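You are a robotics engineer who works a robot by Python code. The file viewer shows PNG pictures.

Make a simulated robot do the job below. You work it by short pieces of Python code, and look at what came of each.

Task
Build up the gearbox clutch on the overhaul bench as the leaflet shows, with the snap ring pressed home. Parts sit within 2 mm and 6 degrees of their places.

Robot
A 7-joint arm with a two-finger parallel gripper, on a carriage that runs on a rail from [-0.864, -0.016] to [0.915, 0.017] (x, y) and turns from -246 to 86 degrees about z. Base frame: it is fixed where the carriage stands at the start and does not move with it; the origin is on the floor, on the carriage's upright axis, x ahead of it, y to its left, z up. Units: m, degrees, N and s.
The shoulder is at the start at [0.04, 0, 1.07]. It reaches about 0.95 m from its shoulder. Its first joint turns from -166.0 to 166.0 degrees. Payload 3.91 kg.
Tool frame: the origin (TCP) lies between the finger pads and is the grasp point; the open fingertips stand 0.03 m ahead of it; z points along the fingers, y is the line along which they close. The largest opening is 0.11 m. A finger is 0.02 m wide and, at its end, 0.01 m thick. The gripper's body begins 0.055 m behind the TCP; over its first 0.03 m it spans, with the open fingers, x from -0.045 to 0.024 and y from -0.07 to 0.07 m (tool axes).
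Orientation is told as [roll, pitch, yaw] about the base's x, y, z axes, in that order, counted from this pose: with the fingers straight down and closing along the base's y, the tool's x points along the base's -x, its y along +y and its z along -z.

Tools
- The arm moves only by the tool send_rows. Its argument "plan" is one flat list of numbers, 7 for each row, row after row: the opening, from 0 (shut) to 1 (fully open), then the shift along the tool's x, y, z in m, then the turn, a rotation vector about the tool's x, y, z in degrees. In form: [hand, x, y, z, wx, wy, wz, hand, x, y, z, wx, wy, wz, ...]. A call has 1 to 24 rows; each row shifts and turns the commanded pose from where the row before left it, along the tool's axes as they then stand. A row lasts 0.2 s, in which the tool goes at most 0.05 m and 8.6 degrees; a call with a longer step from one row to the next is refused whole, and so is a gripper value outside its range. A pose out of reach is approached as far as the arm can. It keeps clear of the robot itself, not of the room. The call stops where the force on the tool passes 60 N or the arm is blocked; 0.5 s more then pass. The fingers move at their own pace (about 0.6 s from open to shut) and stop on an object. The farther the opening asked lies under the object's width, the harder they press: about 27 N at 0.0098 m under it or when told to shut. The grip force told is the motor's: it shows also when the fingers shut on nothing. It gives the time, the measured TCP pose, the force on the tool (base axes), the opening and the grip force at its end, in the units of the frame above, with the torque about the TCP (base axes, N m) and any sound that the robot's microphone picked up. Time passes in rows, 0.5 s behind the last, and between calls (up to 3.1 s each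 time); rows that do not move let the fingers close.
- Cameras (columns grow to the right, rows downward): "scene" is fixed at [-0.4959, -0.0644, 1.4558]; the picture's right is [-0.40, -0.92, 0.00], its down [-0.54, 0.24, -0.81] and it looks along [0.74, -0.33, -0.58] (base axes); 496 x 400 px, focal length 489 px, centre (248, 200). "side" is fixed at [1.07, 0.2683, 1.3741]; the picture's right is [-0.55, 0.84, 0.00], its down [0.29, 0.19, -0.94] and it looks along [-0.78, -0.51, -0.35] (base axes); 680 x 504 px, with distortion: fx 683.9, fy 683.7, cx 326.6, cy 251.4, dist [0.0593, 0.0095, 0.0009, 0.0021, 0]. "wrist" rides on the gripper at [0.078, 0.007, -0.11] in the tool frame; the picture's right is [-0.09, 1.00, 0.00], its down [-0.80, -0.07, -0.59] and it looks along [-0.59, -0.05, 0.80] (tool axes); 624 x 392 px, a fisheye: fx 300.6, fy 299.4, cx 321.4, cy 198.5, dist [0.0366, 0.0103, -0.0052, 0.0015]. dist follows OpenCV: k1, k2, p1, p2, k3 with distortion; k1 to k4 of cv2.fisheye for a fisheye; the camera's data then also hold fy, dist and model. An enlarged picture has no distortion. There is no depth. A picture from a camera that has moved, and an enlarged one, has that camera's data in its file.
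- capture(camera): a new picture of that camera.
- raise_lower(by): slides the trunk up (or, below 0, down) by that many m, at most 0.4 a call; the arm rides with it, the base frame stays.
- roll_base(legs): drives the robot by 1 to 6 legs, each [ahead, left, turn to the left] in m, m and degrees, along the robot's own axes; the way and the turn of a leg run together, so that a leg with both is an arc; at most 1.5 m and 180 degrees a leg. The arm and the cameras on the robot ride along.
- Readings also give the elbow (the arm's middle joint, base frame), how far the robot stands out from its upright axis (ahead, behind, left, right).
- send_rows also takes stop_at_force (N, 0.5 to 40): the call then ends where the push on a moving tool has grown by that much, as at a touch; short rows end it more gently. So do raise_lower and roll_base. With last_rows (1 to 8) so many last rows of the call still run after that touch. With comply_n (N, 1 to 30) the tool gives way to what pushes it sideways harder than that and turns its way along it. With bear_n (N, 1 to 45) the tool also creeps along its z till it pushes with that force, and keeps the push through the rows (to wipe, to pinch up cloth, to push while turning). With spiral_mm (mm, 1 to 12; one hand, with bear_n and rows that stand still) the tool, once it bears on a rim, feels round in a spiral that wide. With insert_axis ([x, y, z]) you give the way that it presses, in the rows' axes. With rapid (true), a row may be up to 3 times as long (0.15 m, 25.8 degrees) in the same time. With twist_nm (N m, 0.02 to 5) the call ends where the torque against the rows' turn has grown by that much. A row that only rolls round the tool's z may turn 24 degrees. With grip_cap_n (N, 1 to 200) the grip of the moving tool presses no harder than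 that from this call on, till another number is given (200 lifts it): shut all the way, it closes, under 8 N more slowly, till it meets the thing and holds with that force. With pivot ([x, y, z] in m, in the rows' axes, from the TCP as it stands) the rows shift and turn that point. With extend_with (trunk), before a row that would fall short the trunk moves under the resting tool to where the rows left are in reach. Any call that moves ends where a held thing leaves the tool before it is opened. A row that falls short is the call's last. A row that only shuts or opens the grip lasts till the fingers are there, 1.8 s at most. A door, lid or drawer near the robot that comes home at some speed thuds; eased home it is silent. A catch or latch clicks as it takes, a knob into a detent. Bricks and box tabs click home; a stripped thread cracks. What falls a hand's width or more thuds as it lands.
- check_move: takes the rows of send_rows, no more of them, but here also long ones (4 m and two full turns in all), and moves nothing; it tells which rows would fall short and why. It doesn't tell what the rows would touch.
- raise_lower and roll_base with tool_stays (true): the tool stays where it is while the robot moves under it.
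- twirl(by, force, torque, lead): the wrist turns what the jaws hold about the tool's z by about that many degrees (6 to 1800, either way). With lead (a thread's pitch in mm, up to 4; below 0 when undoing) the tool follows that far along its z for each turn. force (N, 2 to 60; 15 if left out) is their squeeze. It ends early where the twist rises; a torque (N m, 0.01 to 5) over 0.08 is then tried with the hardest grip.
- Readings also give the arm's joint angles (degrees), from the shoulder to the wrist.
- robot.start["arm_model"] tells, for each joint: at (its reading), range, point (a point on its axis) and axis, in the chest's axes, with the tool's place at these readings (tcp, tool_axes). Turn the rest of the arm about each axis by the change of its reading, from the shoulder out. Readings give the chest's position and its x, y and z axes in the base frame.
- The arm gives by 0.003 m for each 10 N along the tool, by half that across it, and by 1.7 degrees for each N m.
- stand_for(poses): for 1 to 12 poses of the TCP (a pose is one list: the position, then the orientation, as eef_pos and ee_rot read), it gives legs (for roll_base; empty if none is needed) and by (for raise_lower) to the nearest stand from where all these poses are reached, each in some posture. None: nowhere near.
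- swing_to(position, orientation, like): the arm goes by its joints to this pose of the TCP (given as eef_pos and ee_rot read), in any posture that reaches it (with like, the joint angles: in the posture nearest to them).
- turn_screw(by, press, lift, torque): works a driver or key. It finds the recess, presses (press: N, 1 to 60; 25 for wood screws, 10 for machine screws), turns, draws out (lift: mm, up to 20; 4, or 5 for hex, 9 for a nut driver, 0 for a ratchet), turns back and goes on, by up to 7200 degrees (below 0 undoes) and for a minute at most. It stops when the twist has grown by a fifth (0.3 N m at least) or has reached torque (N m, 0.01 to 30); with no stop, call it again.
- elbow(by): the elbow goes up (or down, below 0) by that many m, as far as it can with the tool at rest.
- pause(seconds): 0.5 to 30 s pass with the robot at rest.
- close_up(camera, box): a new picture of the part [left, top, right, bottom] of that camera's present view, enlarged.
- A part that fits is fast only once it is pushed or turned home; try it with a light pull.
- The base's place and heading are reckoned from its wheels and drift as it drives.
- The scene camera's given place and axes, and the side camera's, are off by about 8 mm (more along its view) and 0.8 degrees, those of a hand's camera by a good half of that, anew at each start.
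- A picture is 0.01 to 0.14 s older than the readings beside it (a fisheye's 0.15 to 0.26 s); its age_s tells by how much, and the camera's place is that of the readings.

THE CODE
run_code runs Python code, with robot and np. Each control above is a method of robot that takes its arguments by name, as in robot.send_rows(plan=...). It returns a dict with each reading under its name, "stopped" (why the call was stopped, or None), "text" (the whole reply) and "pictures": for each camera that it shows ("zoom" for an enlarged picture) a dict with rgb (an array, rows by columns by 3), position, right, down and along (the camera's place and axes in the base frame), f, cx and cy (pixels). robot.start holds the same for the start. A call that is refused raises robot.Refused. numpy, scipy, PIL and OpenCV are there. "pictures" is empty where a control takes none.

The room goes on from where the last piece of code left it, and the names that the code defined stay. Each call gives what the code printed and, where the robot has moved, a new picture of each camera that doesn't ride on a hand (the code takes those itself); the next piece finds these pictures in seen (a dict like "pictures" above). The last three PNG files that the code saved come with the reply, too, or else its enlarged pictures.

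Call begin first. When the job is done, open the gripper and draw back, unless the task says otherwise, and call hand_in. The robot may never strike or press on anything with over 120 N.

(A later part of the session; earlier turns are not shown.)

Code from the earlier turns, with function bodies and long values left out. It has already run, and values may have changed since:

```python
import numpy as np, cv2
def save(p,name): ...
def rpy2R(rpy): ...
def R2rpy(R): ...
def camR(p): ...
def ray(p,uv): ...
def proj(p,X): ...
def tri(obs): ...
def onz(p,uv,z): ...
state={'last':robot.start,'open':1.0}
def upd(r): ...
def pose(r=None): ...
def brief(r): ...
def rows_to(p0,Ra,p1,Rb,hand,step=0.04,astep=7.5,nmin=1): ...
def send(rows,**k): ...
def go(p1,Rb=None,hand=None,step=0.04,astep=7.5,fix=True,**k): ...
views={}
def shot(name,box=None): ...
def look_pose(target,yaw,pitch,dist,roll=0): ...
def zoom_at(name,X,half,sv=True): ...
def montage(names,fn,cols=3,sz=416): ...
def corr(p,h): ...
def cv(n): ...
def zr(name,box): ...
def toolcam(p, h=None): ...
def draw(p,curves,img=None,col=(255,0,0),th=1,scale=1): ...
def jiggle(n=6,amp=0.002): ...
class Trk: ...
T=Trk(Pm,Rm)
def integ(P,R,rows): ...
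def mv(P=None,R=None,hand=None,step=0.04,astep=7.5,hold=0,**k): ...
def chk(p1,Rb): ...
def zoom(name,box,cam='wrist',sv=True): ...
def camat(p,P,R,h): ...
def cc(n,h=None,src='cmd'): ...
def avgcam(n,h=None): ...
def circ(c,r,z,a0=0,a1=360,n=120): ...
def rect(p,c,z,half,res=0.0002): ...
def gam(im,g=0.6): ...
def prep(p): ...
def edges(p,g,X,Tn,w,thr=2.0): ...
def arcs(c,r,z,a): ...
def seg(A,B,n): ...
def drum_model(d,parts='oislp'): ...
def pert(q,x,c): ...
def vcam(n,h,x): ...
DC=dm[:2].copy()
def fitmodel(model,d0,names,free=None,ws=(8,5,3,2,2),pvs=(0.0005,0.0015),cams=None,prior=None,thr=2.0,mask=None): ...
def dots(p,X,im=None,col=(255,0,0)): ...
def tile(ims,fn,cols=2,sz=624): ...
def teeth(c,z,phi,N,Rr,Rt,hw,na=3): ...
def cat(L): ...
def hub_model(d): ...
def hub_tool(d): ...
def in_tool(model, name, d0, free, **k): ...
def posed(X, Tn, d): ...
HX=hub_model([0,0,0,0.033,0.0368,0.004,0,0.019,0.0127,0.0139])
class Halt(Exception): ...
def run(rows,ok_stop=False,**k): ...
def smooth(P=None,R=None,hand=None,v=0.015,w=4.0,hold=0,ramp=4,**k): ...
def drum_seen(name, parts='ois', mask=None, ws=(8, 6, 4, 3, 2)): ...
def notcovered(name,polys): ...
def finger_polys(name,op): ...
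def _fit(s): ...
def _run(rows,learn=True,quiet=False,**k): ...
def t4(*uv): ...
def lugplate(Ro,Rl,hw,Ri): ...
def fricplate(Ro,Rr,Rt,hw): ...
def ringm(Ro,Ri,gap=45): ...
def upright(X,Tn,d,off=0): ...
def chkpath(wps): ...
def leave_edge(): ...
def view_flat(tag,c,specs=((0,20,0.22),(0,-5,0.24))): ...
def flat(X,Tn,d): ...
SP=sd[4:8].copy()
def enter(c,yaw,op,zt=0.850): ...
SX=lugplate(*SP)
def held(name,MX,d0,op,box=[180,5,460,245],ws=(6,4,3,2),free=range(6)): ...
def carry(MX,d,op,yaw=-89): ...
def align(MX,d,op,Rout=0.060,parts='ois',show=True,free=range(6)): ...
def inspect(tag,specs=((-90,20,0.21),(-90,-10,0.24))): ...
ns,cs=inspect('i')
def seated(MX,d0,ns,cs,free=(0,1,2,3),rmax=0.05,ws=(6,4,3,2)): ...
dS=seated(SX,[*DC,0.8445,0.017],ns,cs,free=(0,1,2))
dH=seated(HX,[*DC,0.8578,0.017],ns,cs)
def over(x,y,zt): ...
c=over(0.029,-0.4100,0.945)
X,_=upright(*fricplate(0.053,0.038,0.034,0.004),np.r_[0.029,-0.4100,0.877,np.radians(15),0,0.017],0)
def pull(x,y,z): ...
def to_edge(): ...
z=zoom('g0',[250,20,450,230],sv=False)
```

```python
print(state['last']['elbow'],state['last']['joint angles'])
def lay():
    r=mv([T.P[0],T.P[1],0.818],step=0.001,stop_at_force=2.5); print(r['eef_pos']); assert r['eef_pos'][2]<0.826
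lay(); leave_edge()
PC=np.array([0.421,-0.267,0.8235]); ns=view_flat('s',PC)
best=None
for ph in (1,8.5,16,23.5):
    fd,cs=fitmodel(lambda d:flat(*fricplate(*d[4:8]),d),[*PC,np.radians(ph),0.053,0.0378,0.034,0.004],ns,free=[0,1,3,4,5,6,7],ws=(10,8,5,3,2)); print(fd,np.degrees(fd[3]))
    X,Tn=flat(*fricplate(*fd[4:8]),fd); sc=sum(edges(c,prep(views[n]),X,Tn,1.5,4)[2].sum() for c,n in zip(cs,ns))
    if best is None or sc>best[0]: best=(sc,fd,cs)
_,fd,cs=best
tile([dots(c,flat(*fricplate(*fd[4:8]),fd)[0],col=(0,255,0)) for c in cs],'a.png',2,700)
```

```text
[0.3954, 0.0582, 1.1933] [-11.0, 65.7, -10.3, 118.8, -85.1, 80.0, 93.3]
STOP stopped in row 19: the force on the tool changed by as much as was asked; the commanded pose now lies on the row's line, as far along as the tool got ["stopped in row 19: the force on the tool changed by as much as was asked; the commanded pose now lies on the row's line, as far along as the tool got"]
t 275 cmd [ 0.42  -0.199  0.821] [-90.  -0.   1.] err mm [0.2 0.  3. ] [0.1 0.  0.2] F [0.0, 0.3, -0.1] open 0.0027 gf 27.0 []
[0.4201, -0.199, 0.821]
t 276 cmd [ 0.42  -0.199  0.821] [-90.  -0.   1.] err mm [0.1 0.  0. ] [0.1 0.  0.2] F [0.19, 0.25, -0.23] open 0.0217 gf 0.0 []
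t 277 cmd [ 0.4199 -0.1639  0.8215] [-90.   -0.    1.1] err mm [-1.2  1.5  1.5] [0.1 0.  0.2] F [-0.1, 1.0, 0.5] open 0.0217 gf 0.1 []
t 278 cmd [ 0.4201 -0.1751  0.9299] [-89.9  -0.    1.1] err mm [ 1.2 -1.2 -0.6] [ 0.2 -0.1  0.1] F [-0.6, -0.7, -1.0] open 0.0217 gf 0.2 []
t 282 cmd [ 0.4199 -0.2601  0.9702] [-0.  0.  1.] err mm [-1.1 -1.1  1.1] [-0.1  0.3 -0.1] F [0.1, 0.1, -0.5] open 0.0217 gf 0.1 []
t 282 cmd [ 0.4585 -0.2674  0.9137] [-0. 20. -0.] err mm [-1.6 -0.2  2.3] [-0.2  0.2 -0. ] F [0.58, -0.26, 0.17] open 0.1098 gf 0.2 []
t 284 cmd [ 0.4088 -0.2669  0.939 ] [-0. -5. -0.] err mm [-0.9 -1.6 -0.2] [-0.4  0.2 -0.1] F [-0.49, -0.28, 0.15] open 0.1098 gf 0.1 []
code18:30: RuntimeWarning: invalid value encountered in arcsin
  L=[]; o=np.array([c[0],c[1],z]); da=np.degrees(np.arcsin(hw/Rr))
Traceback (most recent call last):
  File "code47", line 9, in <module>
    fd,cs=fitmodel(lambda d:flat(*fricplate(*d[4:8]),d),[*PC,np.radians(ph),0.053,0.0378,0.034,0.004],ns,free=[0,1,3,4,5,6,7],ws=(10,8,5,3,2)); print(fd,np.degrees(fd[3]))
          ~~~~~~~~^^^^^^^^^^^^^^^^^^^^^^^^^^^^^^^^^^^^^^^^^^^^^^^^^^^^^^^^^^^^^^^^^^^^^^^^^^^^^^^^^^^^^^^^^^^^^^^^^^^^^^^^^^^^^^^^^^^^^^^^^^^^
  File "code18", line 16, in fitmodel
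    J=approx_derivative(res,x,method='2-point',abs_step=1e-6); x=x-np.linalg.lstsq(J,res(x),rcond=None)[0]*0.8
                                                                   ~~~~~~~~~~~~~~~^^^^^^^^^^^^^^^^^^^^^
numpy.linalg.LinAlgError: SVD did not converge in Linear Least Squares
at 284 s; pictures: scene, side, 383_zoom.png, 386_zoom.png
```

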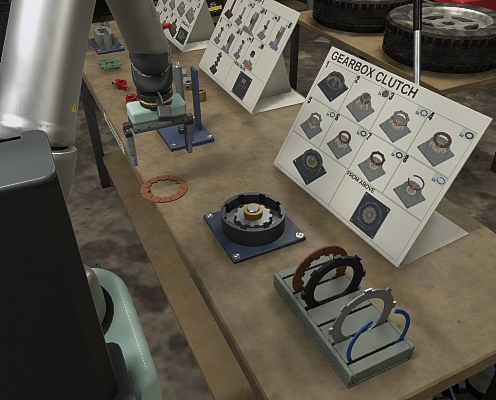

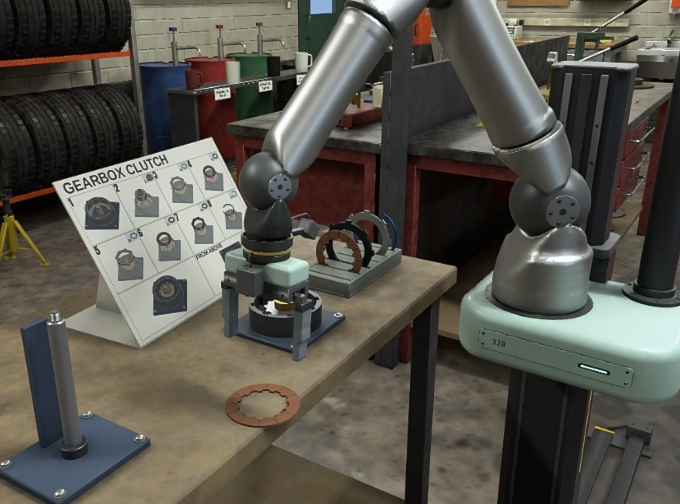

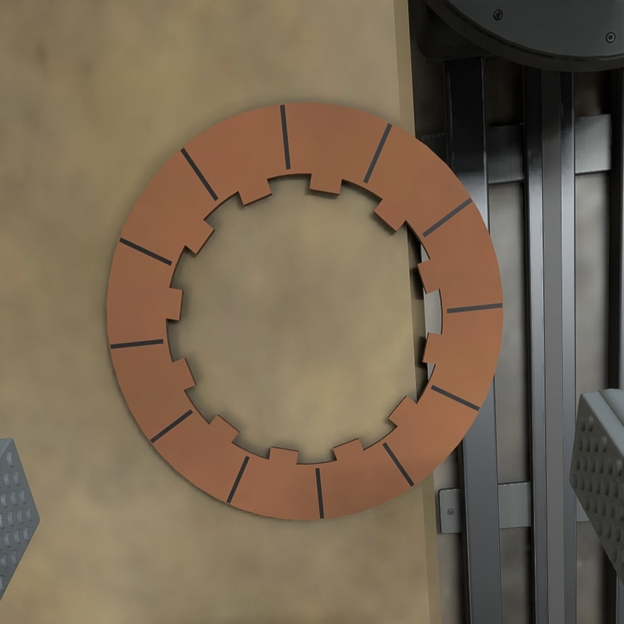

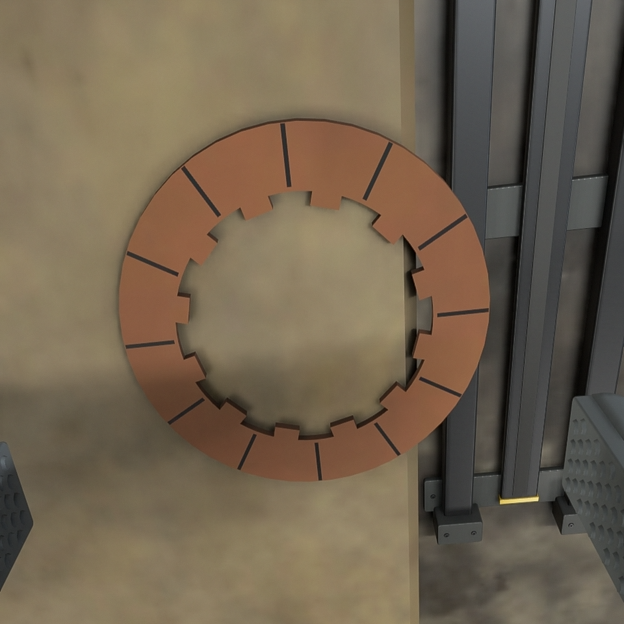

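```python
p=avgcam('s0'); q=onz(p,[(325,192),(282,450),(182,305),(425,347)],0.8235); cen=(q[0]+q[1])/2; ph=np.arctan2(*(q[0]-cen)[[1,0]]); print(cen,np.degrees(ph)%30)
fd,cs=fitmodel(lambda d:flat(*fricplate(*d[4:8]),d),[*cen,ph,0.053,0.0375,0.0335,0.004],ns,free=[0,1,3,4,5,6,7],ws=(8,5,3,2)); print(fd,np.degrees(fd[3])%30)
FP=fd[4:8].copy(); FX=fricplate(*FP)
tile([dots(c,flat(*FX,fd)[0],col=(0,255,0)) for c in cs],'a.png',2,600)
```

```text
[ 0.4204 -0.2665  0.8235] 15.296256036288156
rms 0.22 ok [145, 144] of 156
[ 0.4201 -0.2659  0.8235  2.8976  0.0531  0.0371  0.0334  0.0039] 16.022954228204128
at 284 s; pictures: a.png
```

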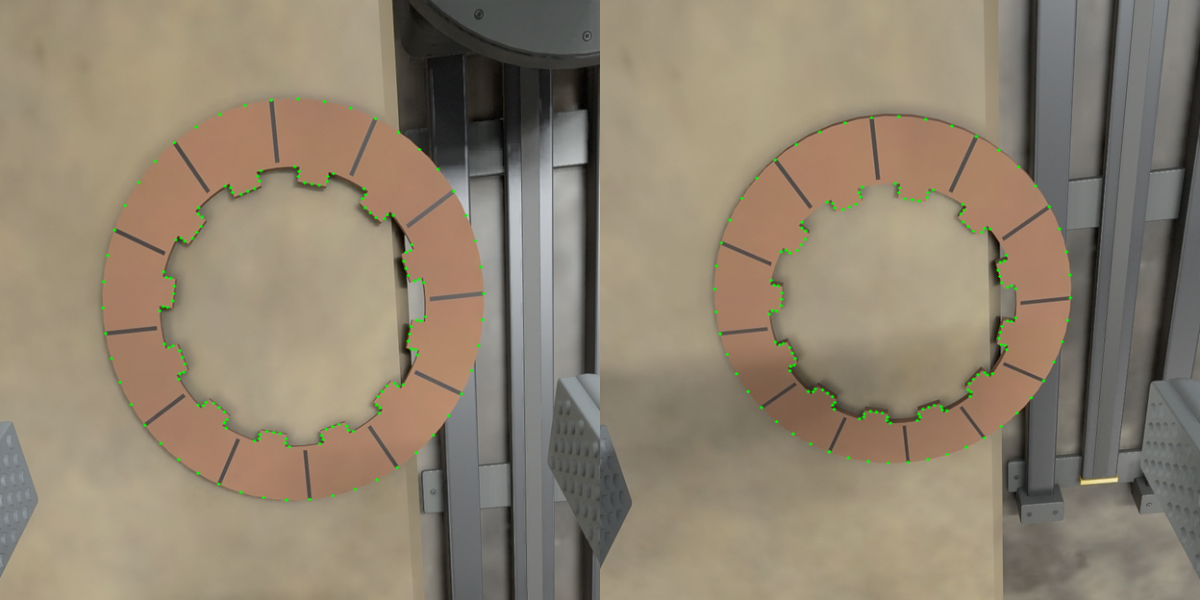

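```python
r=enter(fd,-89,0.036); print(r['eef_pos'])
mv(T.P+[0,0,0.0005])
r=mv(hand=0.044/0.11,hold=2)
r=mv(hand=0.054/0.11,hold=2); op=r['opening']
d,c=held('g1',FX,[0,0,0.027,0,0,np.radians(15)],op)
r=mv(T.P+[0,0,0.004],step=0.001)
d,c=held('g2',FX,d,op)
r=upd(robot.pause(seconds=3)); print(r['mean force'],r['opening'])
d,c=held('g2',FX,d,op)
tile([dots(c,posed(*FX,d)[0],col=(0,255,0))],'a.png',1,700)
```

```text
t 287 cmd [ 0.4201 -0.266   0.9   ] [ -0.  -0. -89.] err mm [ 0.6 -1.4 -0.1] [-0.1  0.3 -0.2] F [-0.8, 0.0, 0.8] open 0.0366 gf 0.0 []
t 288 cmd [ 0.4201 -0.266   0.8562] [ -0.  -0. -89.] err mm [ 0.9 -1.   1.9] [-0.   0.3 -0.2] F [0.17, 0.38, -0.38] open 0.0366 gf 0.0 []
STOP stopped in row 11: the force on the tool changed by as much as was asked; the commanded pose now lies on the row's line, as far along as the tool got ["stopped in row 11: the force on the tool changed by as much as was asked; the commanded pose now lies on the row's line, as far along as the tool got"]
t 291 cmd [ 0.4202 -0.2661  0.8485] [ -0.1  -0.  -89. ] err mm [ 1.2 -1.5  1.5] [ 0.   0.2 -0.2] F [0.5, 0.4, -0.3] open 0.0366 gf 0.1 []
[0.4213, -0.2674, 0.8485]
t 291 cmd [ 0.4203 -0.2662  0.8488] [ -0.1  -0.  -89.1] err mm [ 1.1 -1.3 -0.5] [-0.1  0.2 -0.2] F [0.1, -0.2, 0.7] open 0.0366 gf 0.0 []
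t 292 cmd [ 0.4204 -0.2663  0.8487] [ -0.1  -0.  -89.1] err mm [ 0.9 -1.1 -0.2] [-0.1  0.2 -0.1] F [0.02, 0.39, 0.09] open 0.044 gf 0.0 []
t 298 cmd [ 0.4204 -0.2664  0.8487] [ -0.1  -0.  -89.1] err mm [ 0.8 -1.  -0.1] [-0.1  0.1 -0.1] F [-0.07, -0.11, 0.07] open 0.0465 gf 0.1 []
rms 0.12 ok [87] of 156
held: mm [ 1.44  0.   26.83] deg [-0.29  0.14 15.04]
t 299 cmd [ 0.4204 -0.2663  0.8529] [ -0.1  -0.  -89.1] err mm [-0.5  0.7  1. ] [ 0.   0.2 -0.1] F [0.0, 0.0, -1.0] open 0.0465 gf 0.2 []
rms 0.13 ok [91] of 156
held: mm [ 1.44 -0.   26.82] deg [-0.3   0.13 15.04]
[0.0, 0.14, -0.73] 0.0465
rms 0.11 ok [84] of 156
held: mm [ 1.45  0.01 26.79] deg [-0.3   0.15 15.03]
at 302 s; pictures: scene, side, a.png
```

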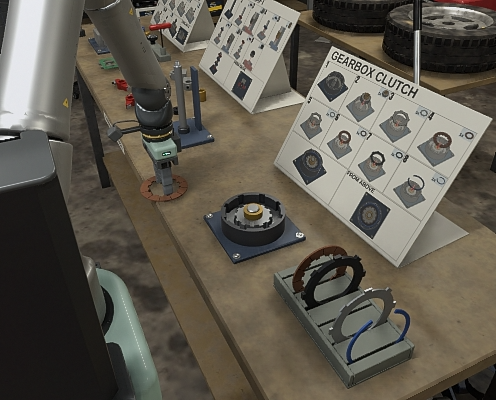

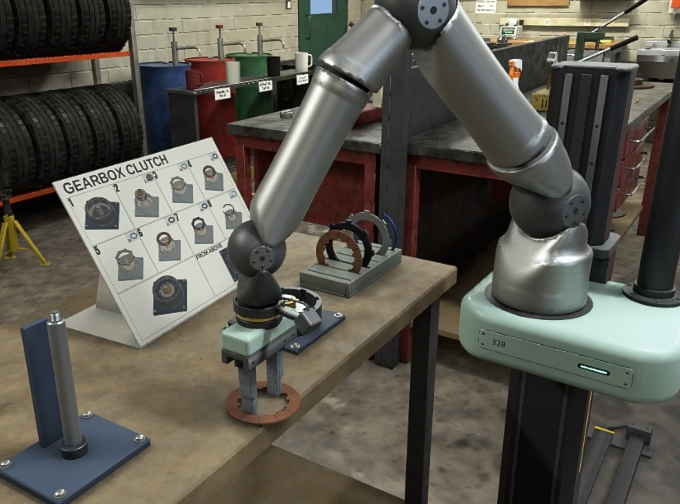

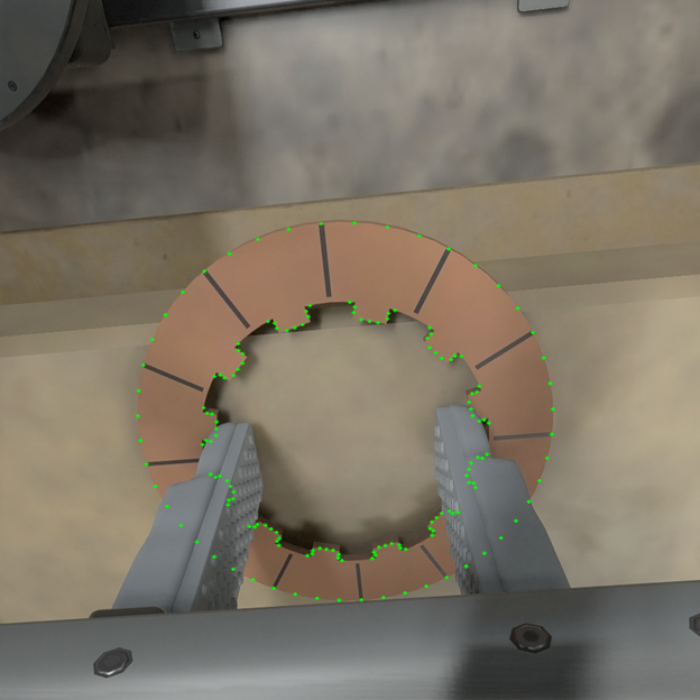

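```python
def regrip(MX,d,op0,op1,x0=0.0004):
    r=mv(T.P+[0,0,-0.007],step=0.0007,stop_at_force=2.5,quiet=True)
    mv(T.P+[0,0,0.0003],hand=op0/0.11,hold=1,quiet=True)
    for i in range(3):
        d,c=held('g1',MX,d,op0)
        e=np.array([d[0]-x0,d[1],0])
        if np.linalg.norm(e)<0.0003: break
        mv(T.P+T.R@e*0.9,hold=1,quiet=True,learn=False)
    r=mv(hand=op1/0.11,hold=1); op=r['opening']
    d,c=held('g1',MX,d,op); return d,op
d,op=regrip(FX,d,0.041,0.054)
r=mv(T.P+[0,0,0.004],step=0.001)
d,c=held('g2',FX,d,op)
```

```text
STOP stopped in row 11: the force on the tool changed by as much as was asked; the commanded pose now lies on the row's line, as far along as the tool got ["stopped in row 11: the force on the tool changed by as much as was asked; the commanded pose now lies on the row's line, as far along as the tool got"]
rms 0.12 ok [86] of 156
held: mm [ 1.46  0.02 26.76] deg [-0.28  0.18 15.04]
rms 0.13 ok [90] of 156
held: mm [ 0.15  0.54 26.76] deg [-0.3   0.16 15.06]
rms 0.12 ok [84] of 156
held: mm [ 0.68  0.39 26.72] deg [-0.28  0.19 15.03]
t 315 cmd [ 0.421  -0.2654  0.8511] [ -0.1  -0.  -89.1] err mm [-1.3  0.  -1.6] [-0.1  0.2 -0.1] F [-0.03, -0.06, -0.21] open 0.0463 gf 0.1 []
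rms 0.14 ok [87] of 156
held: mm [ 0.45  0.02 26.7 ] deg [-0.33  0.18 15.  ]
t 316 cmd [ 0.4211 -0.2655  0.8547] [ -0.1  -0.  -89.1] err mm [ 0.6 -0.6 -1.7] [-0.1  0.1 -0.1] F [0.0, 0.4, -0.6] open 0.0463 gf 0.0 []
rms 0.15 ok [87] of 156
held: mm [ 0.44  0.02 26.71] deg [-0.31  0.18 14.99]
at 316 s; pictures: scene, side, 406_zoom.png, 409_zoom.png, 411_zoom.png
```

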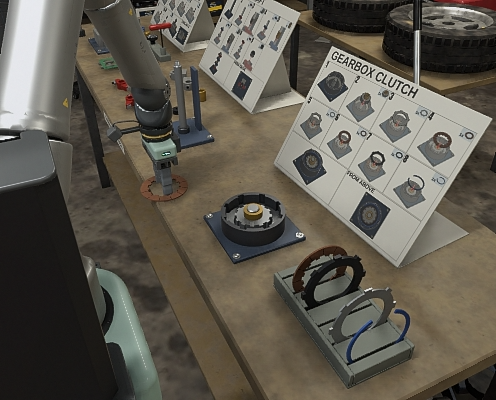

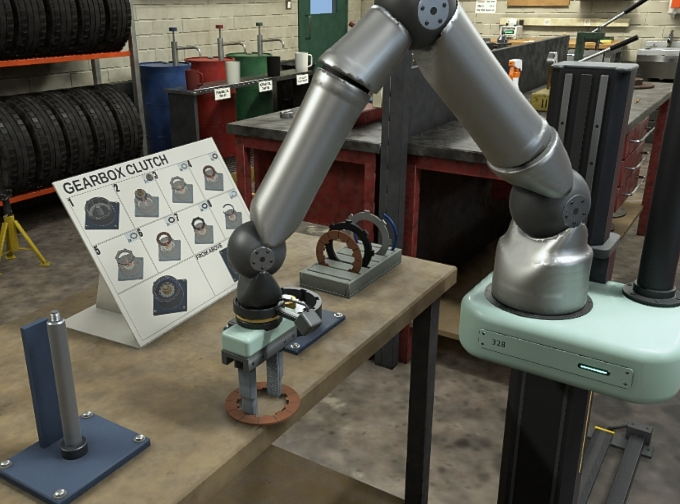

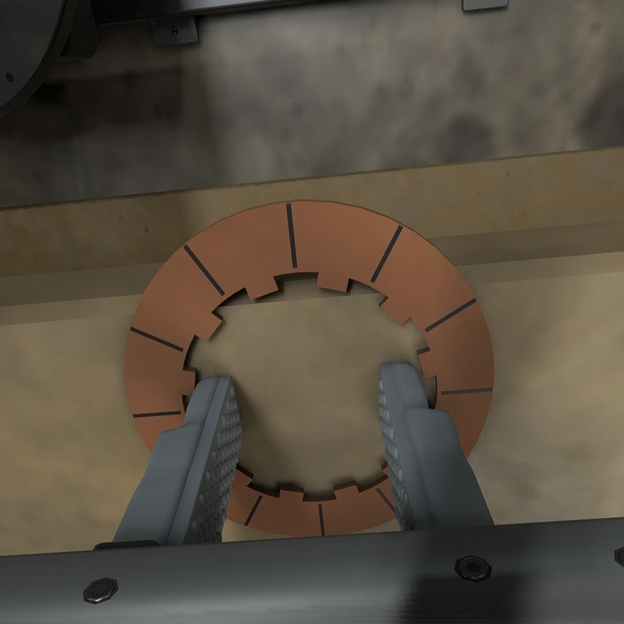

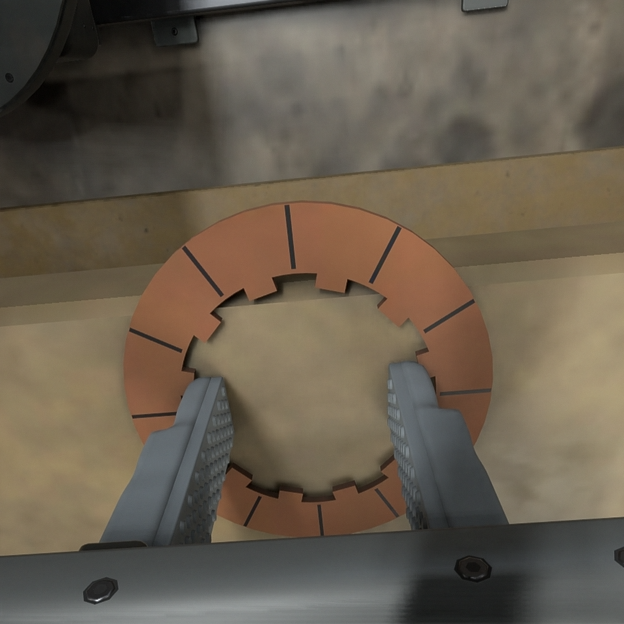

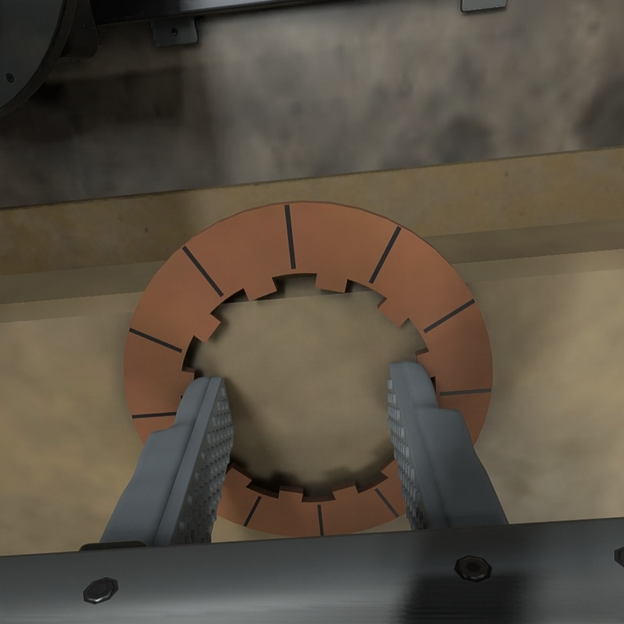

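```python
d=carry(FX,d,op)
d,Pw,ang,c=align(FX,d,op,Rout=0.0535,parts='oisp',show=False)
HC=dH[:2].copy()
mv(T.P+np.r_[HC-Pw[:2],0.8745-Pw[2]],step=0.002,hold=2)
d,Pw,ang,c=align(FX,d,op,Rout=0.0535,parts='oisp')
```

```text
t 323 cmd [ 0.365  -0.3866  0.8575] [ -0.1  -0.  -89.1] err mm [ 0.2 -0.6 -2.3] [ 0.   0.1 -0.1] F [0.0, 0.5, -1.5] open 0.0463 gf 0.0 []
rms 0.14 ok [89] of 156
held: mm [ 0.47  0.   26.68] deg [-0.35  0.17 15.  ]
t 326 cmd [ 0.35   -0.3867  0.9129] [ -0.1  -0.  -89.1] err mm [-0.2 -1.1 -0.8] [-0.1  0.1 -0.1] F [-1.1, 1.5, 0.0] open 0.0463 gf 0.0 []
rms 0.19 ok [75] of 156
held: mm [ 0.55 -0.02 26.61] deg [-0.37  0.11 14.97]
t 332 cmd [ 0.2027 -0.3867  0.9129] [  0.  -0. -89.] err mm [-0.6 -1.8 -0.6] [-0.3 -0.2 -0.1] F [0.22, 0.26, -0.5] open 0.0463 gf 0.1 []
rms 0.14 ok [79] of 156
held: mm [ 0.48  0.02 26.64] deg [-0.31  0.25 14.98]
rms 0.15 ok [79] of 156
held: mm [ 0.47  0.01 26.68] deg [-0.34  0.21 15.  ]
rms 0.13 ok [98] of 224
tool [ 0.2022 -0.3883  0.9119] [  0.22  -0.21 -89.03] plate off mm [-0.43 -1.35] top z 0.8852 ang -104.03 tilt [-0.58  0.03]
t 334 cmd [ 0.203  -0.3856  0.902 ] [  0.  -0. -89.] err mm [-0.5 -1.  -1.7] [-0.2 -0.2 -0.1] F [-0.17, 0.2, -0.22] open 0.0463 gf 0.0 []
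rms 0.15 ok [80] of 156
held: mm [ 0.52  0.01 26.56] deg [-0.31  0.31 14.99]
rms 0.15 ok [110] of 224
tool [ 0.2027 -0.3876  0.901 ] [  0.19  -0.18 -89.04] plate off mm [ 0.04 -0.53] top z 0.8744 ang -104.02 tilt [-0.54 -0.1 ]
at 334 s; pictures: scene, side, a.png
```

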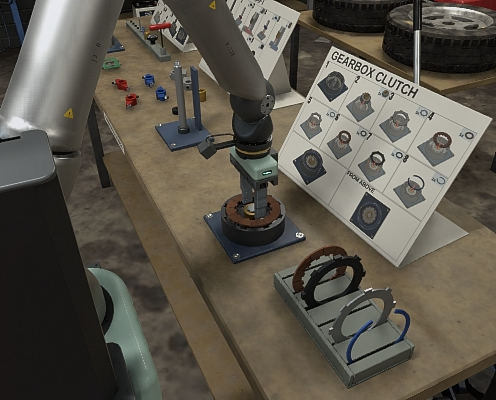

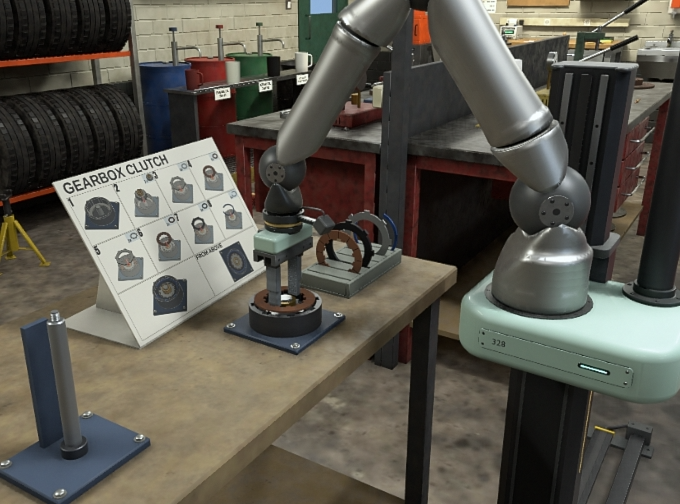

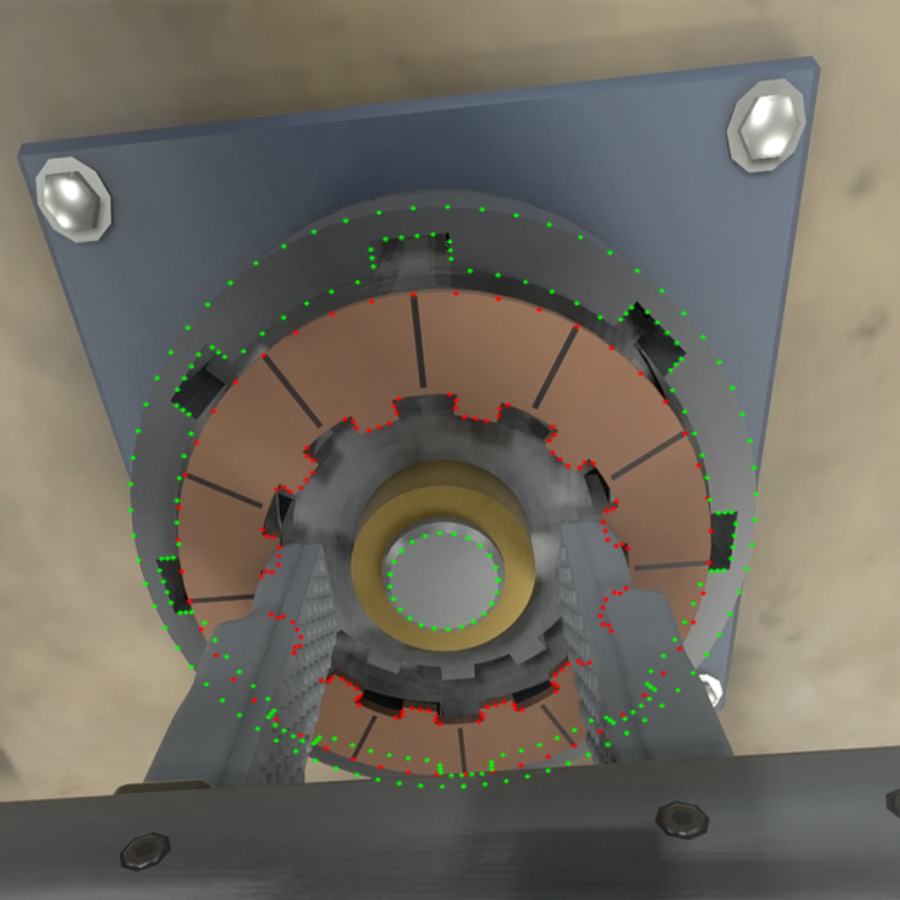

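```python
r=mv(T.P+np.r_[HC-Pw[:2],0.8628-Pw[2]],step=0.001,stop_at_force=2.5); assert not r['stopped']
for i in range(3):
    d,Pw,ang,c=align(FX,d,op,Rout=0.0,parts='oisp',show=False)
    e=HC-Pw[:2]
    if np.linalg.norm(e)<0.00025: break
    mv(T.P+np.r_[e*0.8,0],hold=2,quiet=True,learn=False)
r=mv(T.P+[0,0,-0.004],step=0.0005,stop_at_force=2.5)
d,Pw,ang,c=align(FX,d,op,Rout=0.0,parts='oisp',show=False)
zoom('g4',[230,70,410,240],sv=False); tile([gam(views['g4']['rgb'],0.7)],'a.png',1,800)
```

```text
t 339 cmd [ 0.2028 -0.3853  0.8903] [  0.  -0. -89.] err mm [-0.1 -2.1 -0.3] [-0.2 -0.2 -0.1] F [-0.2, -0.4, -1.8] open 0.0463 gf 0.1 []
rms 0.13 ok [82] of 156
held: mm [ 0.52  0.02 26.6 ] deg [-0.31  0.27 14.96]
rms 0.17 ok [119] of 224
tool [ 0.2024 -0.3875  0.8902] [  0.19  -0.15 -89.04] plate off mm [-0.27 -0.41] top z 0.8636 ang -104.00 tilt [-0.53 -0.09]
rms 0.13 ok [87] of 156
held: mm [ 0.54  0.01 26.57] deg [-0.33  0.27 14.98]
rms 0.17 ok [123] of 224
tool [ 0.2024 -0.3875  0.889 ] [  0.18  -0.16 -89.05] plate off mm [-0.3  -0.41] top z 0.8624 ang -104.03 tilt [-0.54 -0.08]
rms 0.14 ok [83] of 156
held: mm [ 0.5   0.03 26.62] deg [-0.28  0.27 14.99]
rms 0.14 ok [118] of 224
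tool [ 0.2017 -0.386   0.8888] [  0.2   -0.19 -89.05] plate off mm [-0.9  1. ] top z 0.8621 ang -104.03 tilt [-0.52 -0.05]
STOP stopped in row 4: the force on the tool changed by as much as was asked; the commanded pose now lies on the row's line, as far along as the tool got ["stopped in row 4: the force on the tool changed by as much as was asked; the commanded pose now lies on the row's line, as far along as the tool got"]
t 344 cmd [ 0.2035 -0.386   0.8879] [  0.1  -0.  -89. ] err mm [-0.9 -2.2  1.6] [-0.2 -0.2 -0. ] F [-0.2, 0.7, 0.3] open 0.0463 gf 0.1 []
rms 0.13 ok [82] of 156
held: mm [ 0.54  0.02 26.56] deg [-0.28  0.27 15.  ]
rms 0.14 ok [122] of 224
tool [ 0.2027 -0.3879  0.8881] [  0.17  -0.16 -89.04] plate off mm [ 0.04 -0.84] top z 0.8615 ang -104.04 tilt [-0.48 -0.07]
at 344 s; pictures: scene, side, a.png
```

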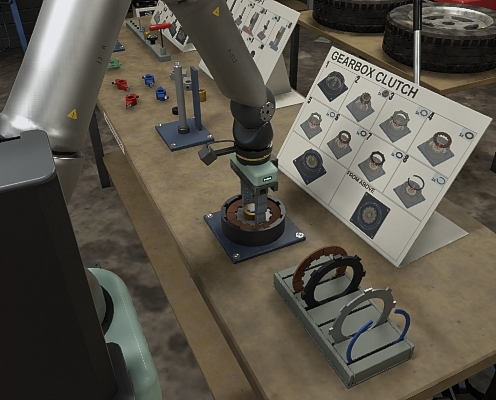

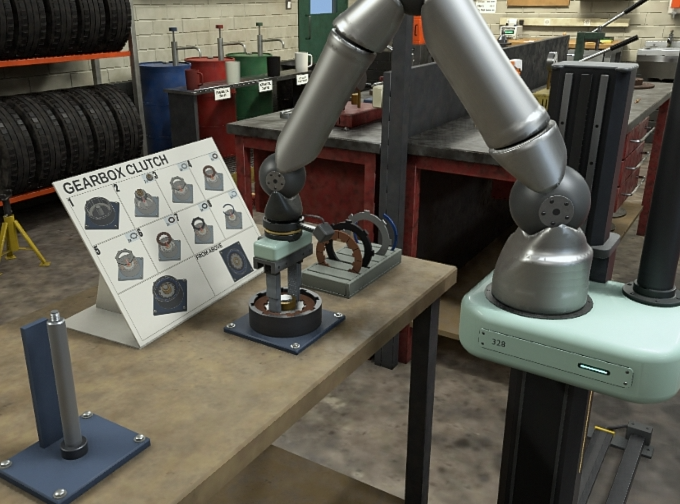

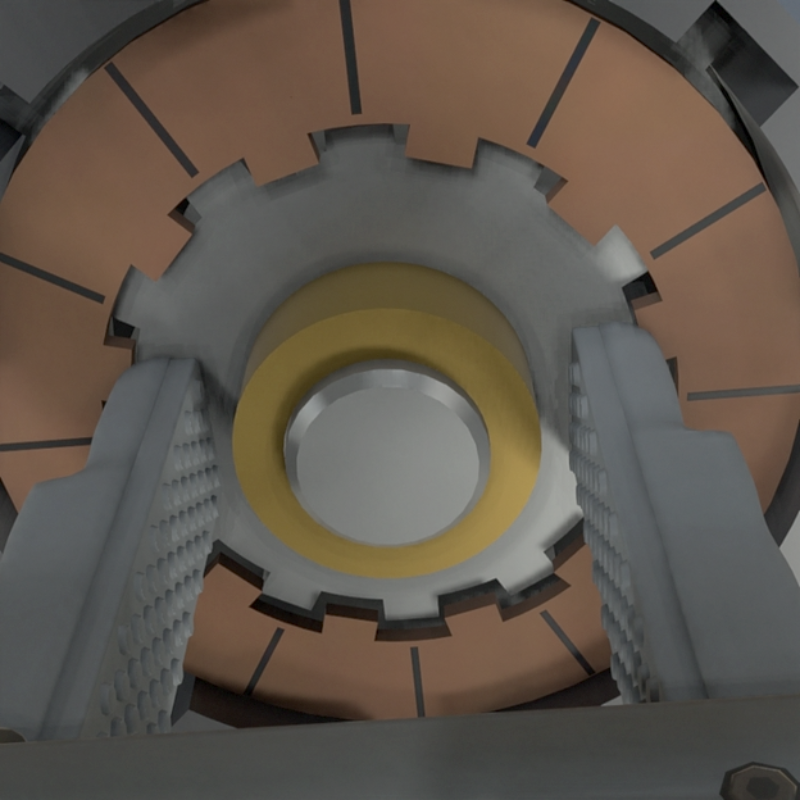

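```python
import io,contextlib
def quiet_align(*a,**k):
    with contextlib.redirect_stdout(io.StringIO()): return align(*a,**k)
def servo(MX,d,op,target,zt=None,tol=0.0003,n=10,gain=0.6,**k):
    for i in range(n):
        d,Pw,ang,c=quiet_align(MX,d,op,show=False,**k); e=target-Pw[:2]; ez=0 if zt is None else zt-Pw[2]
        print(' err',(e*1000).round(2),'z %.4f'%Pw[2],'ang %.2f'%ang,'F',state['last'].get('mean force'))
        if np.linalg.norm(e)<tol and abs(ez)<0.0007: return d,Pw,ang,True
        mv(T.P+np.r_[e,ez]*gain,hold=2,quiet=True,learn=False)
    return d,Pw,ang,False
d,Pw,ang,ok=servo(FX,d,op,HC,zt=0.8618,Rout=0.0,parts='oisp'); print(ok)
zoom('g4',[230,70,410,240],sv=False); tile([gam(views['g4']['rgb'],0.7)],'a.png',1,800)
```

```text
err [-0.16  0.72] z 0.8615 ang -104.03 F None
 err [-0.16  0.72] z 0.8615 ang -104.01 F [0.34, -0.29, 0.11]
 err [-0.53 -0.25] z 0.8621 ang -104.04 F [-0.34, 0.12, -0.82]
 err [ 0.48 -0.61] z 0.8618 ang -104.07 F [0.31, -0.28, -0.89]
 err [-0.65 -0.12] z 0.8617 ang -104.05 F [0.25, -0.37, -0.96]
 err [-0.56 -0.15] z 0.8617 ang -104.05 F [-0.24, 0.26, -0.99]
 err [-0.12  0.84] z 0.8616 ang -104.04 F [-0.37, 0.39, -0.53]
 err [ 0.42 -0.53] z 0.8613 ang -104.05 F [-0.23, 0.19, -0.27]
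 err [ 0.36 -0.37] z 0.8622 ang -104.05 F [-0.21, 0.3, -0.73]
 err [-0.4   0.05] z 0.8620 ang -104.03 F [-0.63, 0.36, -0.58]
False
at 357 s; pictures: scene, side, a.png
```

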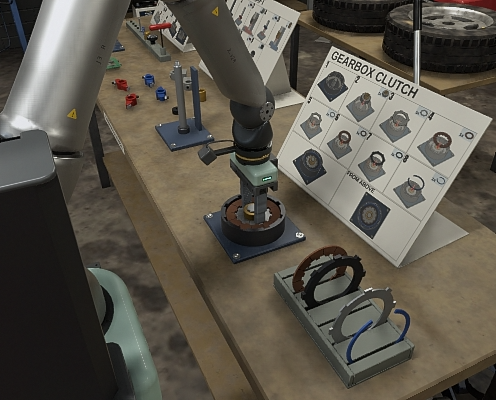

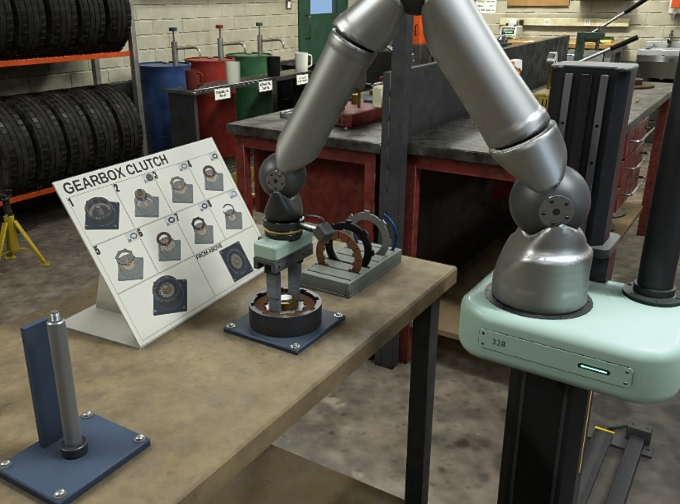

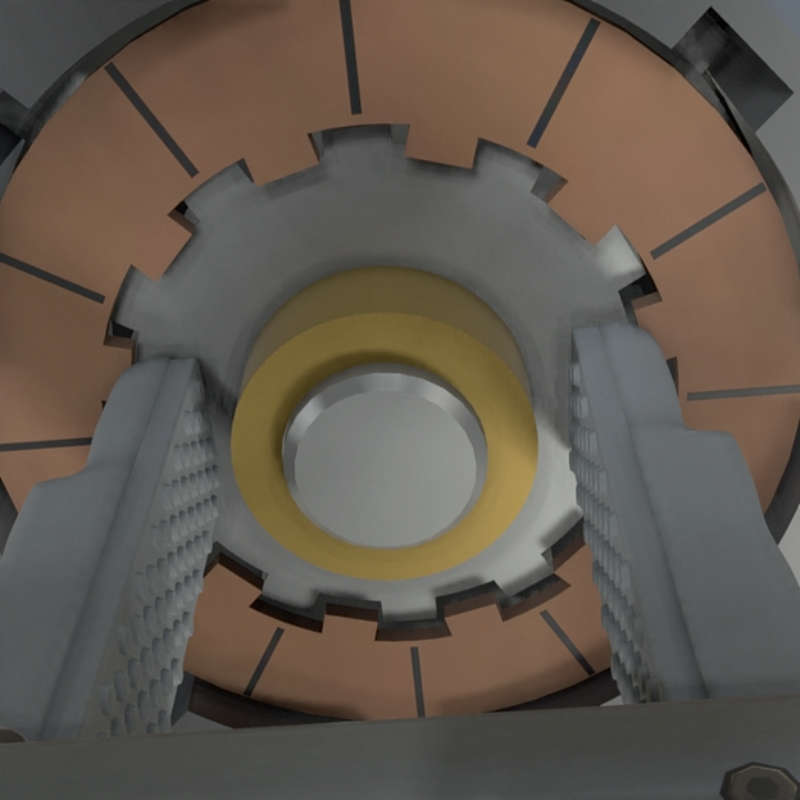

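```python
d,Pw,ang,ok=servo(FX,d,op,HC,zt=0.8616,tol=0.00033,n=20,gain=0.3,Rout=0.0,parts='oisp'); print(ok)
if ok:
    r=mv(hand=0.042/0.11,hold=2)
zoom('g4',[190,20,450,240],sv=False); tile([gam(views['g4']['rgb'],0.7)],'a.png',1,800)
```

```text
err [-0.52  0.04] z 0.8620 ang -104.05 F [-0.42, 0.21, -0.53]
 err [ 0.49 -0.38] z 0.8617 ang -104.07 F [0.4, 0.1, -0.61]
 err [ 0.39 -0.29] z 0.8617 ang -104.06 F [0.15, -0.05, -0.81]
 err [ 0.38 -0.29] z 0.8617 ang -104.05 F [0.01, 0.25, -0.78]
 err [ 0.38 -0.32] z 0.8617 ang -104.06 F [-0.17, 0.16, -0.77]
 err [-0.64  0.17] z 0.8615 ang -104.02 F [-0.08, -0.09, -0.4]
 err [0.63 0.16] z 0.8617 ang -104.02 F [0.08, -0.12, -0.87]
 err [0.33 0.56] z 0.8617 ang -104.01 F [-0.22, -0.3, -0.9]
 err [0.31 0.56] z 0.8618 ang -104.03 F [0.13, 0.01, -0.62]
 err [-0.07 -0.32] z 0.8615 ang -104.04 F [-0.45, -0.46, -1.03]
True
t 371 cmd [ 0.2031 -0.3858  0.8889] [  0.1  -0.1 -89. ] err mm [-1.3 -1.   1.9] [-0.2 -0.1 -0.1] F [0.08, -0.1, 0.13] open 0.0427 gf 0.1 []
at 371 s; pictures: scene, side, a.png
```

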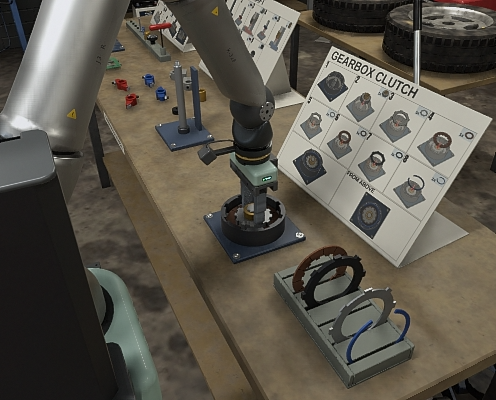

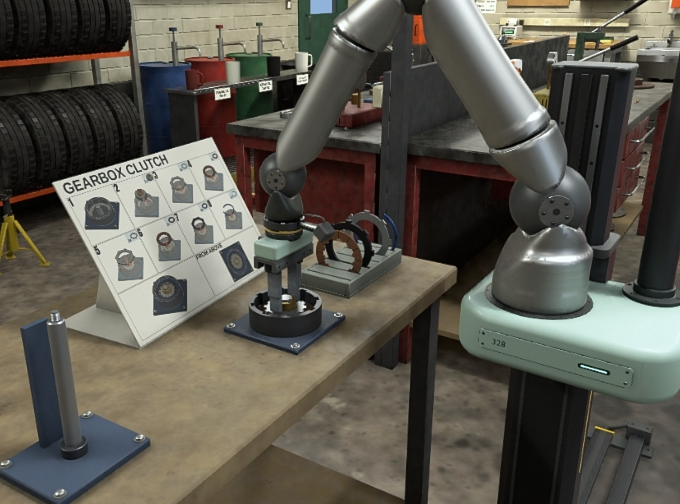

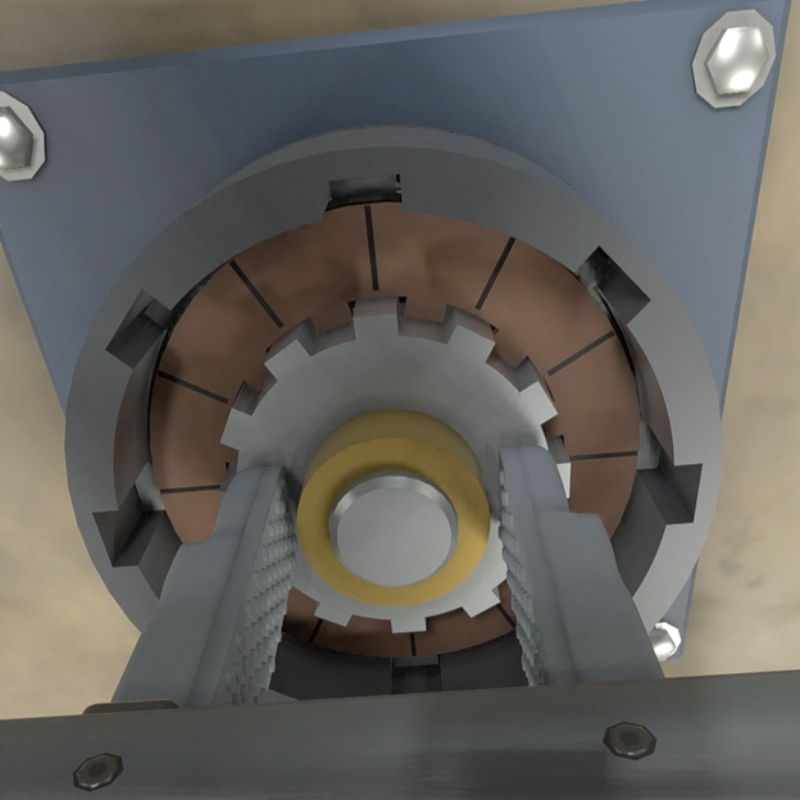

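```python
mv(T.P+[0,0,0.05],step=0.008)
ns,cs=inspect('i')
dF=seated(FX,[*DC,0.8475,np.radians(16)],ns,cs,rmax=0.06)
dH=seated(HX,[*DC,0.8578,0.017],ns,cs)
tile([dots(c,flat(*FX,dF)[0],col=(0,255,0)) for c in cs],'b.png',2,600)
c=over(-0.1230,-0.4124,0.952)
X,_=upright(*SX,np.r_[-0.1230,-0.4124,0.884,0,0,0.017],0)
tile([dots(c,X[X[:,2]>0.865])],'a.png',1,600)
```

```text
t 373 cmd [ 0.2029 -0.3859  0.9393] [  0.1  -0.1 -89. ] err mm [-1.7 -1.1  1.4] [-0.1 -0.1 -0.1] F [0.7, -0.6, -0.5] open 0.0427 gf 0.0 []
rms 0.17 ok [196] of 224
rms 0.14 ok [204] of 224
rms 0.28 ok [90, 57] of 156
off mm [-0.02 -0.19] top z 0.8478 ang 15.97
rms 0.22 ok [163, 156] of 192
off mm [-0.14 -0.15] top z 0.8577 ang 1.08
t 380 cmd [-0.1231 -0.4127  0.9866] [  0.1  -0.  -89. ] err mm [-1.1 -1.8 -1.9] [-0.1 -0.2  0.2] F [0.13, 0.08, -0.29] open 0.0225 gf 0.1 []
at 380 s; pictures: scene, side, b.png, a.png
```

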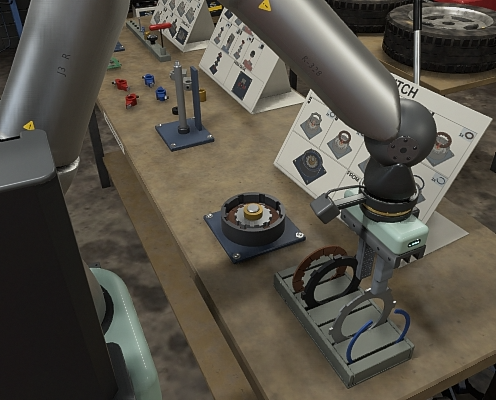

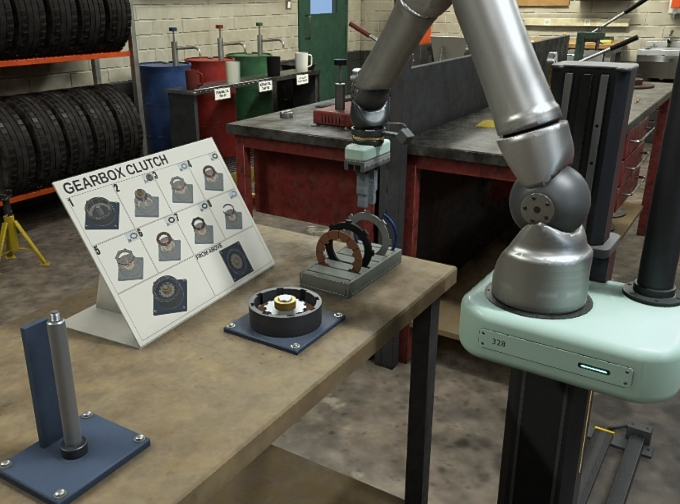

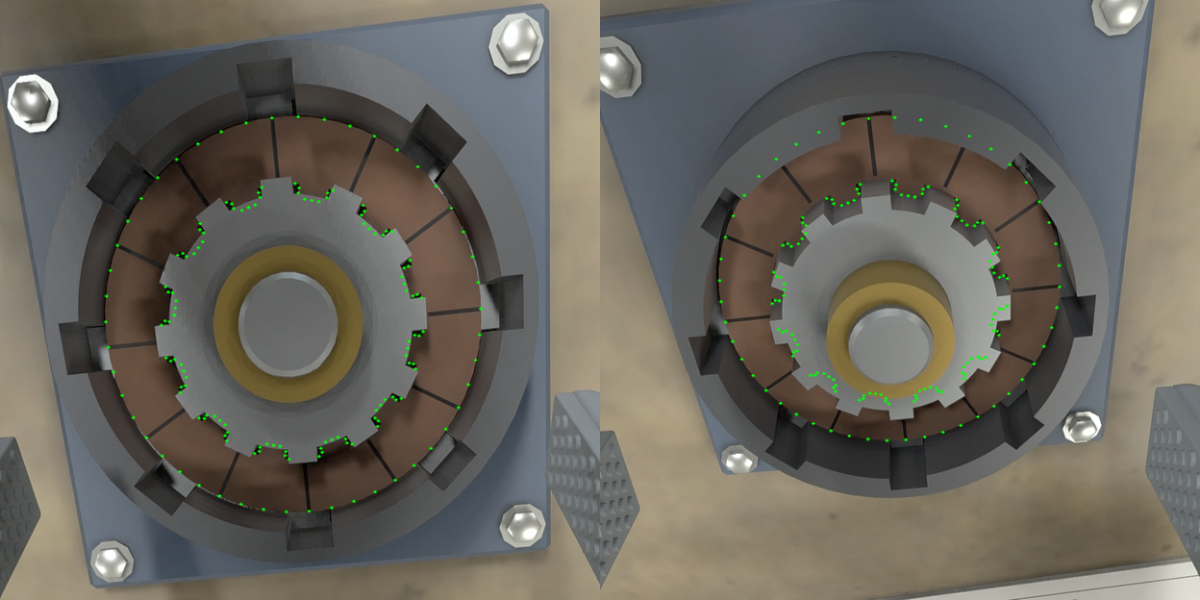

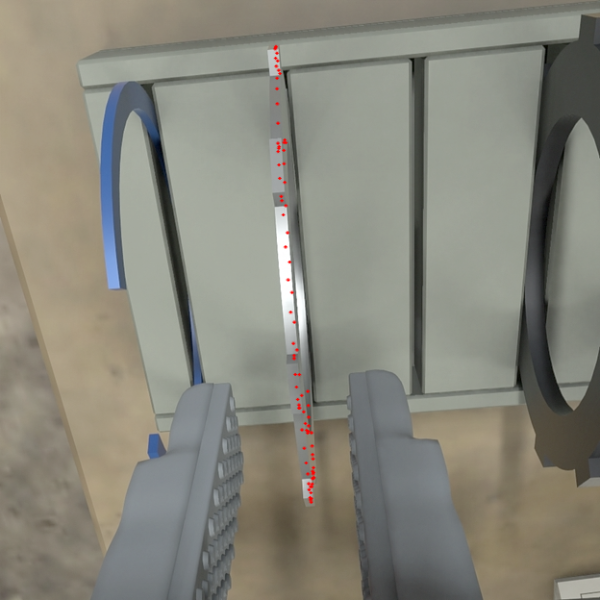

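```python
pull(-0.1234,-0.4124,0.952); to_edge()
print(state['last']['elbow'],state['last']['joint angles'])
lay(); leave_edge()
PC=np.array([0.421,-0.267,0.8227]); ns=view_flat('s',PC)
sd,cs=fitmodel(lambda d:flat(*lugplate(*d[4:8]),d),[*PC,np.radians(1),*SP],ns,free=[0,1,3],ws=(10,8,5,3,2)); print(sd,np.degrees(sd[3]))
tile([dots(c,flat(*SX,sd)[0]) for c in cs],'a.png',2,500)
```

```text
t 383 cmd [-0.1234 -0.4128  0.9514] [  0.1  -0.  -88.9] err mm [ 0.1 -1.5 -2. ] [-0.1  0.   0.1] F [-0.29, -0.16, 0.11] open 0.0019 gf 27.2 []
t 385 cmd [-0.1234 -0.413   0.9714] [  0.1  -0.  -88.9] err mm [-1.1 -1.6  0.1] [-0.1 -0.1  0.1] F [-0.28, 0.3, -0.93] open 0.0019 gf 26.9 []
t 388 cmd [-0.1235 -0.413   1.09  ] [  0.1  -0.  -88.9] err mm [-1.6 -0.5  0.4] [-0.1 -0.1  0.1] F [-0.09, 0.7, -0.68] open 0.0019 gf 27.1 []
t 392 cmd [ 0.15   -0.3901  1.0801] [  0.   0. -45.] err mm [-0.  -2.6  0.8] [-0.1  0.2  0.3] F [0.1, 0.3, -0.5] open 0.0019 gf 27.3 []
t 396 cmd [ 0.42   -0.3601  1.0098] [-0.  0.  1.] err mm [-0.5 -1.3 -1.5] [-0.1  0.1  0. ] F [-0.3, 0.1, -2.1] open 0.0019 gf 27.2 []
t 403 cmd [ 0.42   -0.2251  0.9299] [-90.   0.   1.] err mm [-0.6 -1.4 -0.6] [ 0.3  0.2 -0. ] F [-0.3, 0.4, -1.2] open 0.0019 gf 27.0 []
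t 406 cmd [ 0.42  -0.199  0.838] [-90.   0.   1.] err mm [-0.2 -0.2 -0.3] [0.3 0.2 0. ] F [0.63, 0.6, -0.76] open 0.0019 gf 27.1 []
[0.386, 0.117, 1.1785] [-20.7, 68.1, -20.2, 118.6, -79.3, 70.4, 91.4]
STOP stopped in row 19: the force on the tool changed by as much as was asked; the commanded pose now lies on the row's line, as far along as the tool got ["stopped in row 19: the force on the tool changed by as much as was asked; the commanded pose now lies on the row's line, as far along as the tool got"]
t 410 cmd [ 0.4198 -0.1992  0.8214] [-90.   0.   1.] err mm [-1.7 -1.9  3.4] [-0. -0.  0.] F [-0.1, 0.6, -0.5] open 0.0019 gf 27.3 []
[0.4183, -0.2009, 0.8214]
t 411 cmd [ 0.4197 -0.1993  0.8214] [-90.   0.   1.] err mm [-1.5 -1.7  0. ] [-0. -0.  0.] F [0.1, -0.04, -0.2] open 0.0223 gf 0.1 []
t 413 cmd [ 0.4197 -0.1644  0.8211] [-90.   0.   1.] err mm [ 0.6 -0.9 -0.9] [-0. -0.  0.] F [-0.7, -0.3, -0.1] open 0.0223 gf 0.1 []
t 414 cmd [ 0.42   -0.175   0.9299] [-90.   0.   1.] err mm [ 0.   0.1 -0.3] [0.1 0.1 0. ] F [1.0, -0.2, 0.7] open 0.0223 gf 0.1 []
t 417 cmd [ 0.42   -0.26    0.9702] [ 0. -0.  1.] err mm [0.2 0.2 1.2] [ 0.1 -0.3 -0.2] F [0.1, -0.6, -0.4] open 0.0223 gf 0.0 []
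t 418 cmd [ 0.4587 -0.2675  0.9126] [-0. 20. -0.] err mm [ 1.2 -0.9  0.6] [-0.2  0.4 -0. ] F [0.41, 0.02, -0.44] open 0.1102 gf 0.0 []
t 420 cmd [ 0.4089 -0.2669  0.9383] [ 0. -5.  0.] err mm [ 0.7 -0.8  1. ] [0.1 0.2 0. ] F [0.07, 0.28, 0.15] open 0.1102 gf 0.1 []
rms 0.17 ok [121, 125] of 132
[ 0.4182 -0.2662  0.8227  0.0122  0.0543  0.0592  0.006   0.0388] 0.6965418578762878
at 420 s; pictures: scene, side, a.png
```

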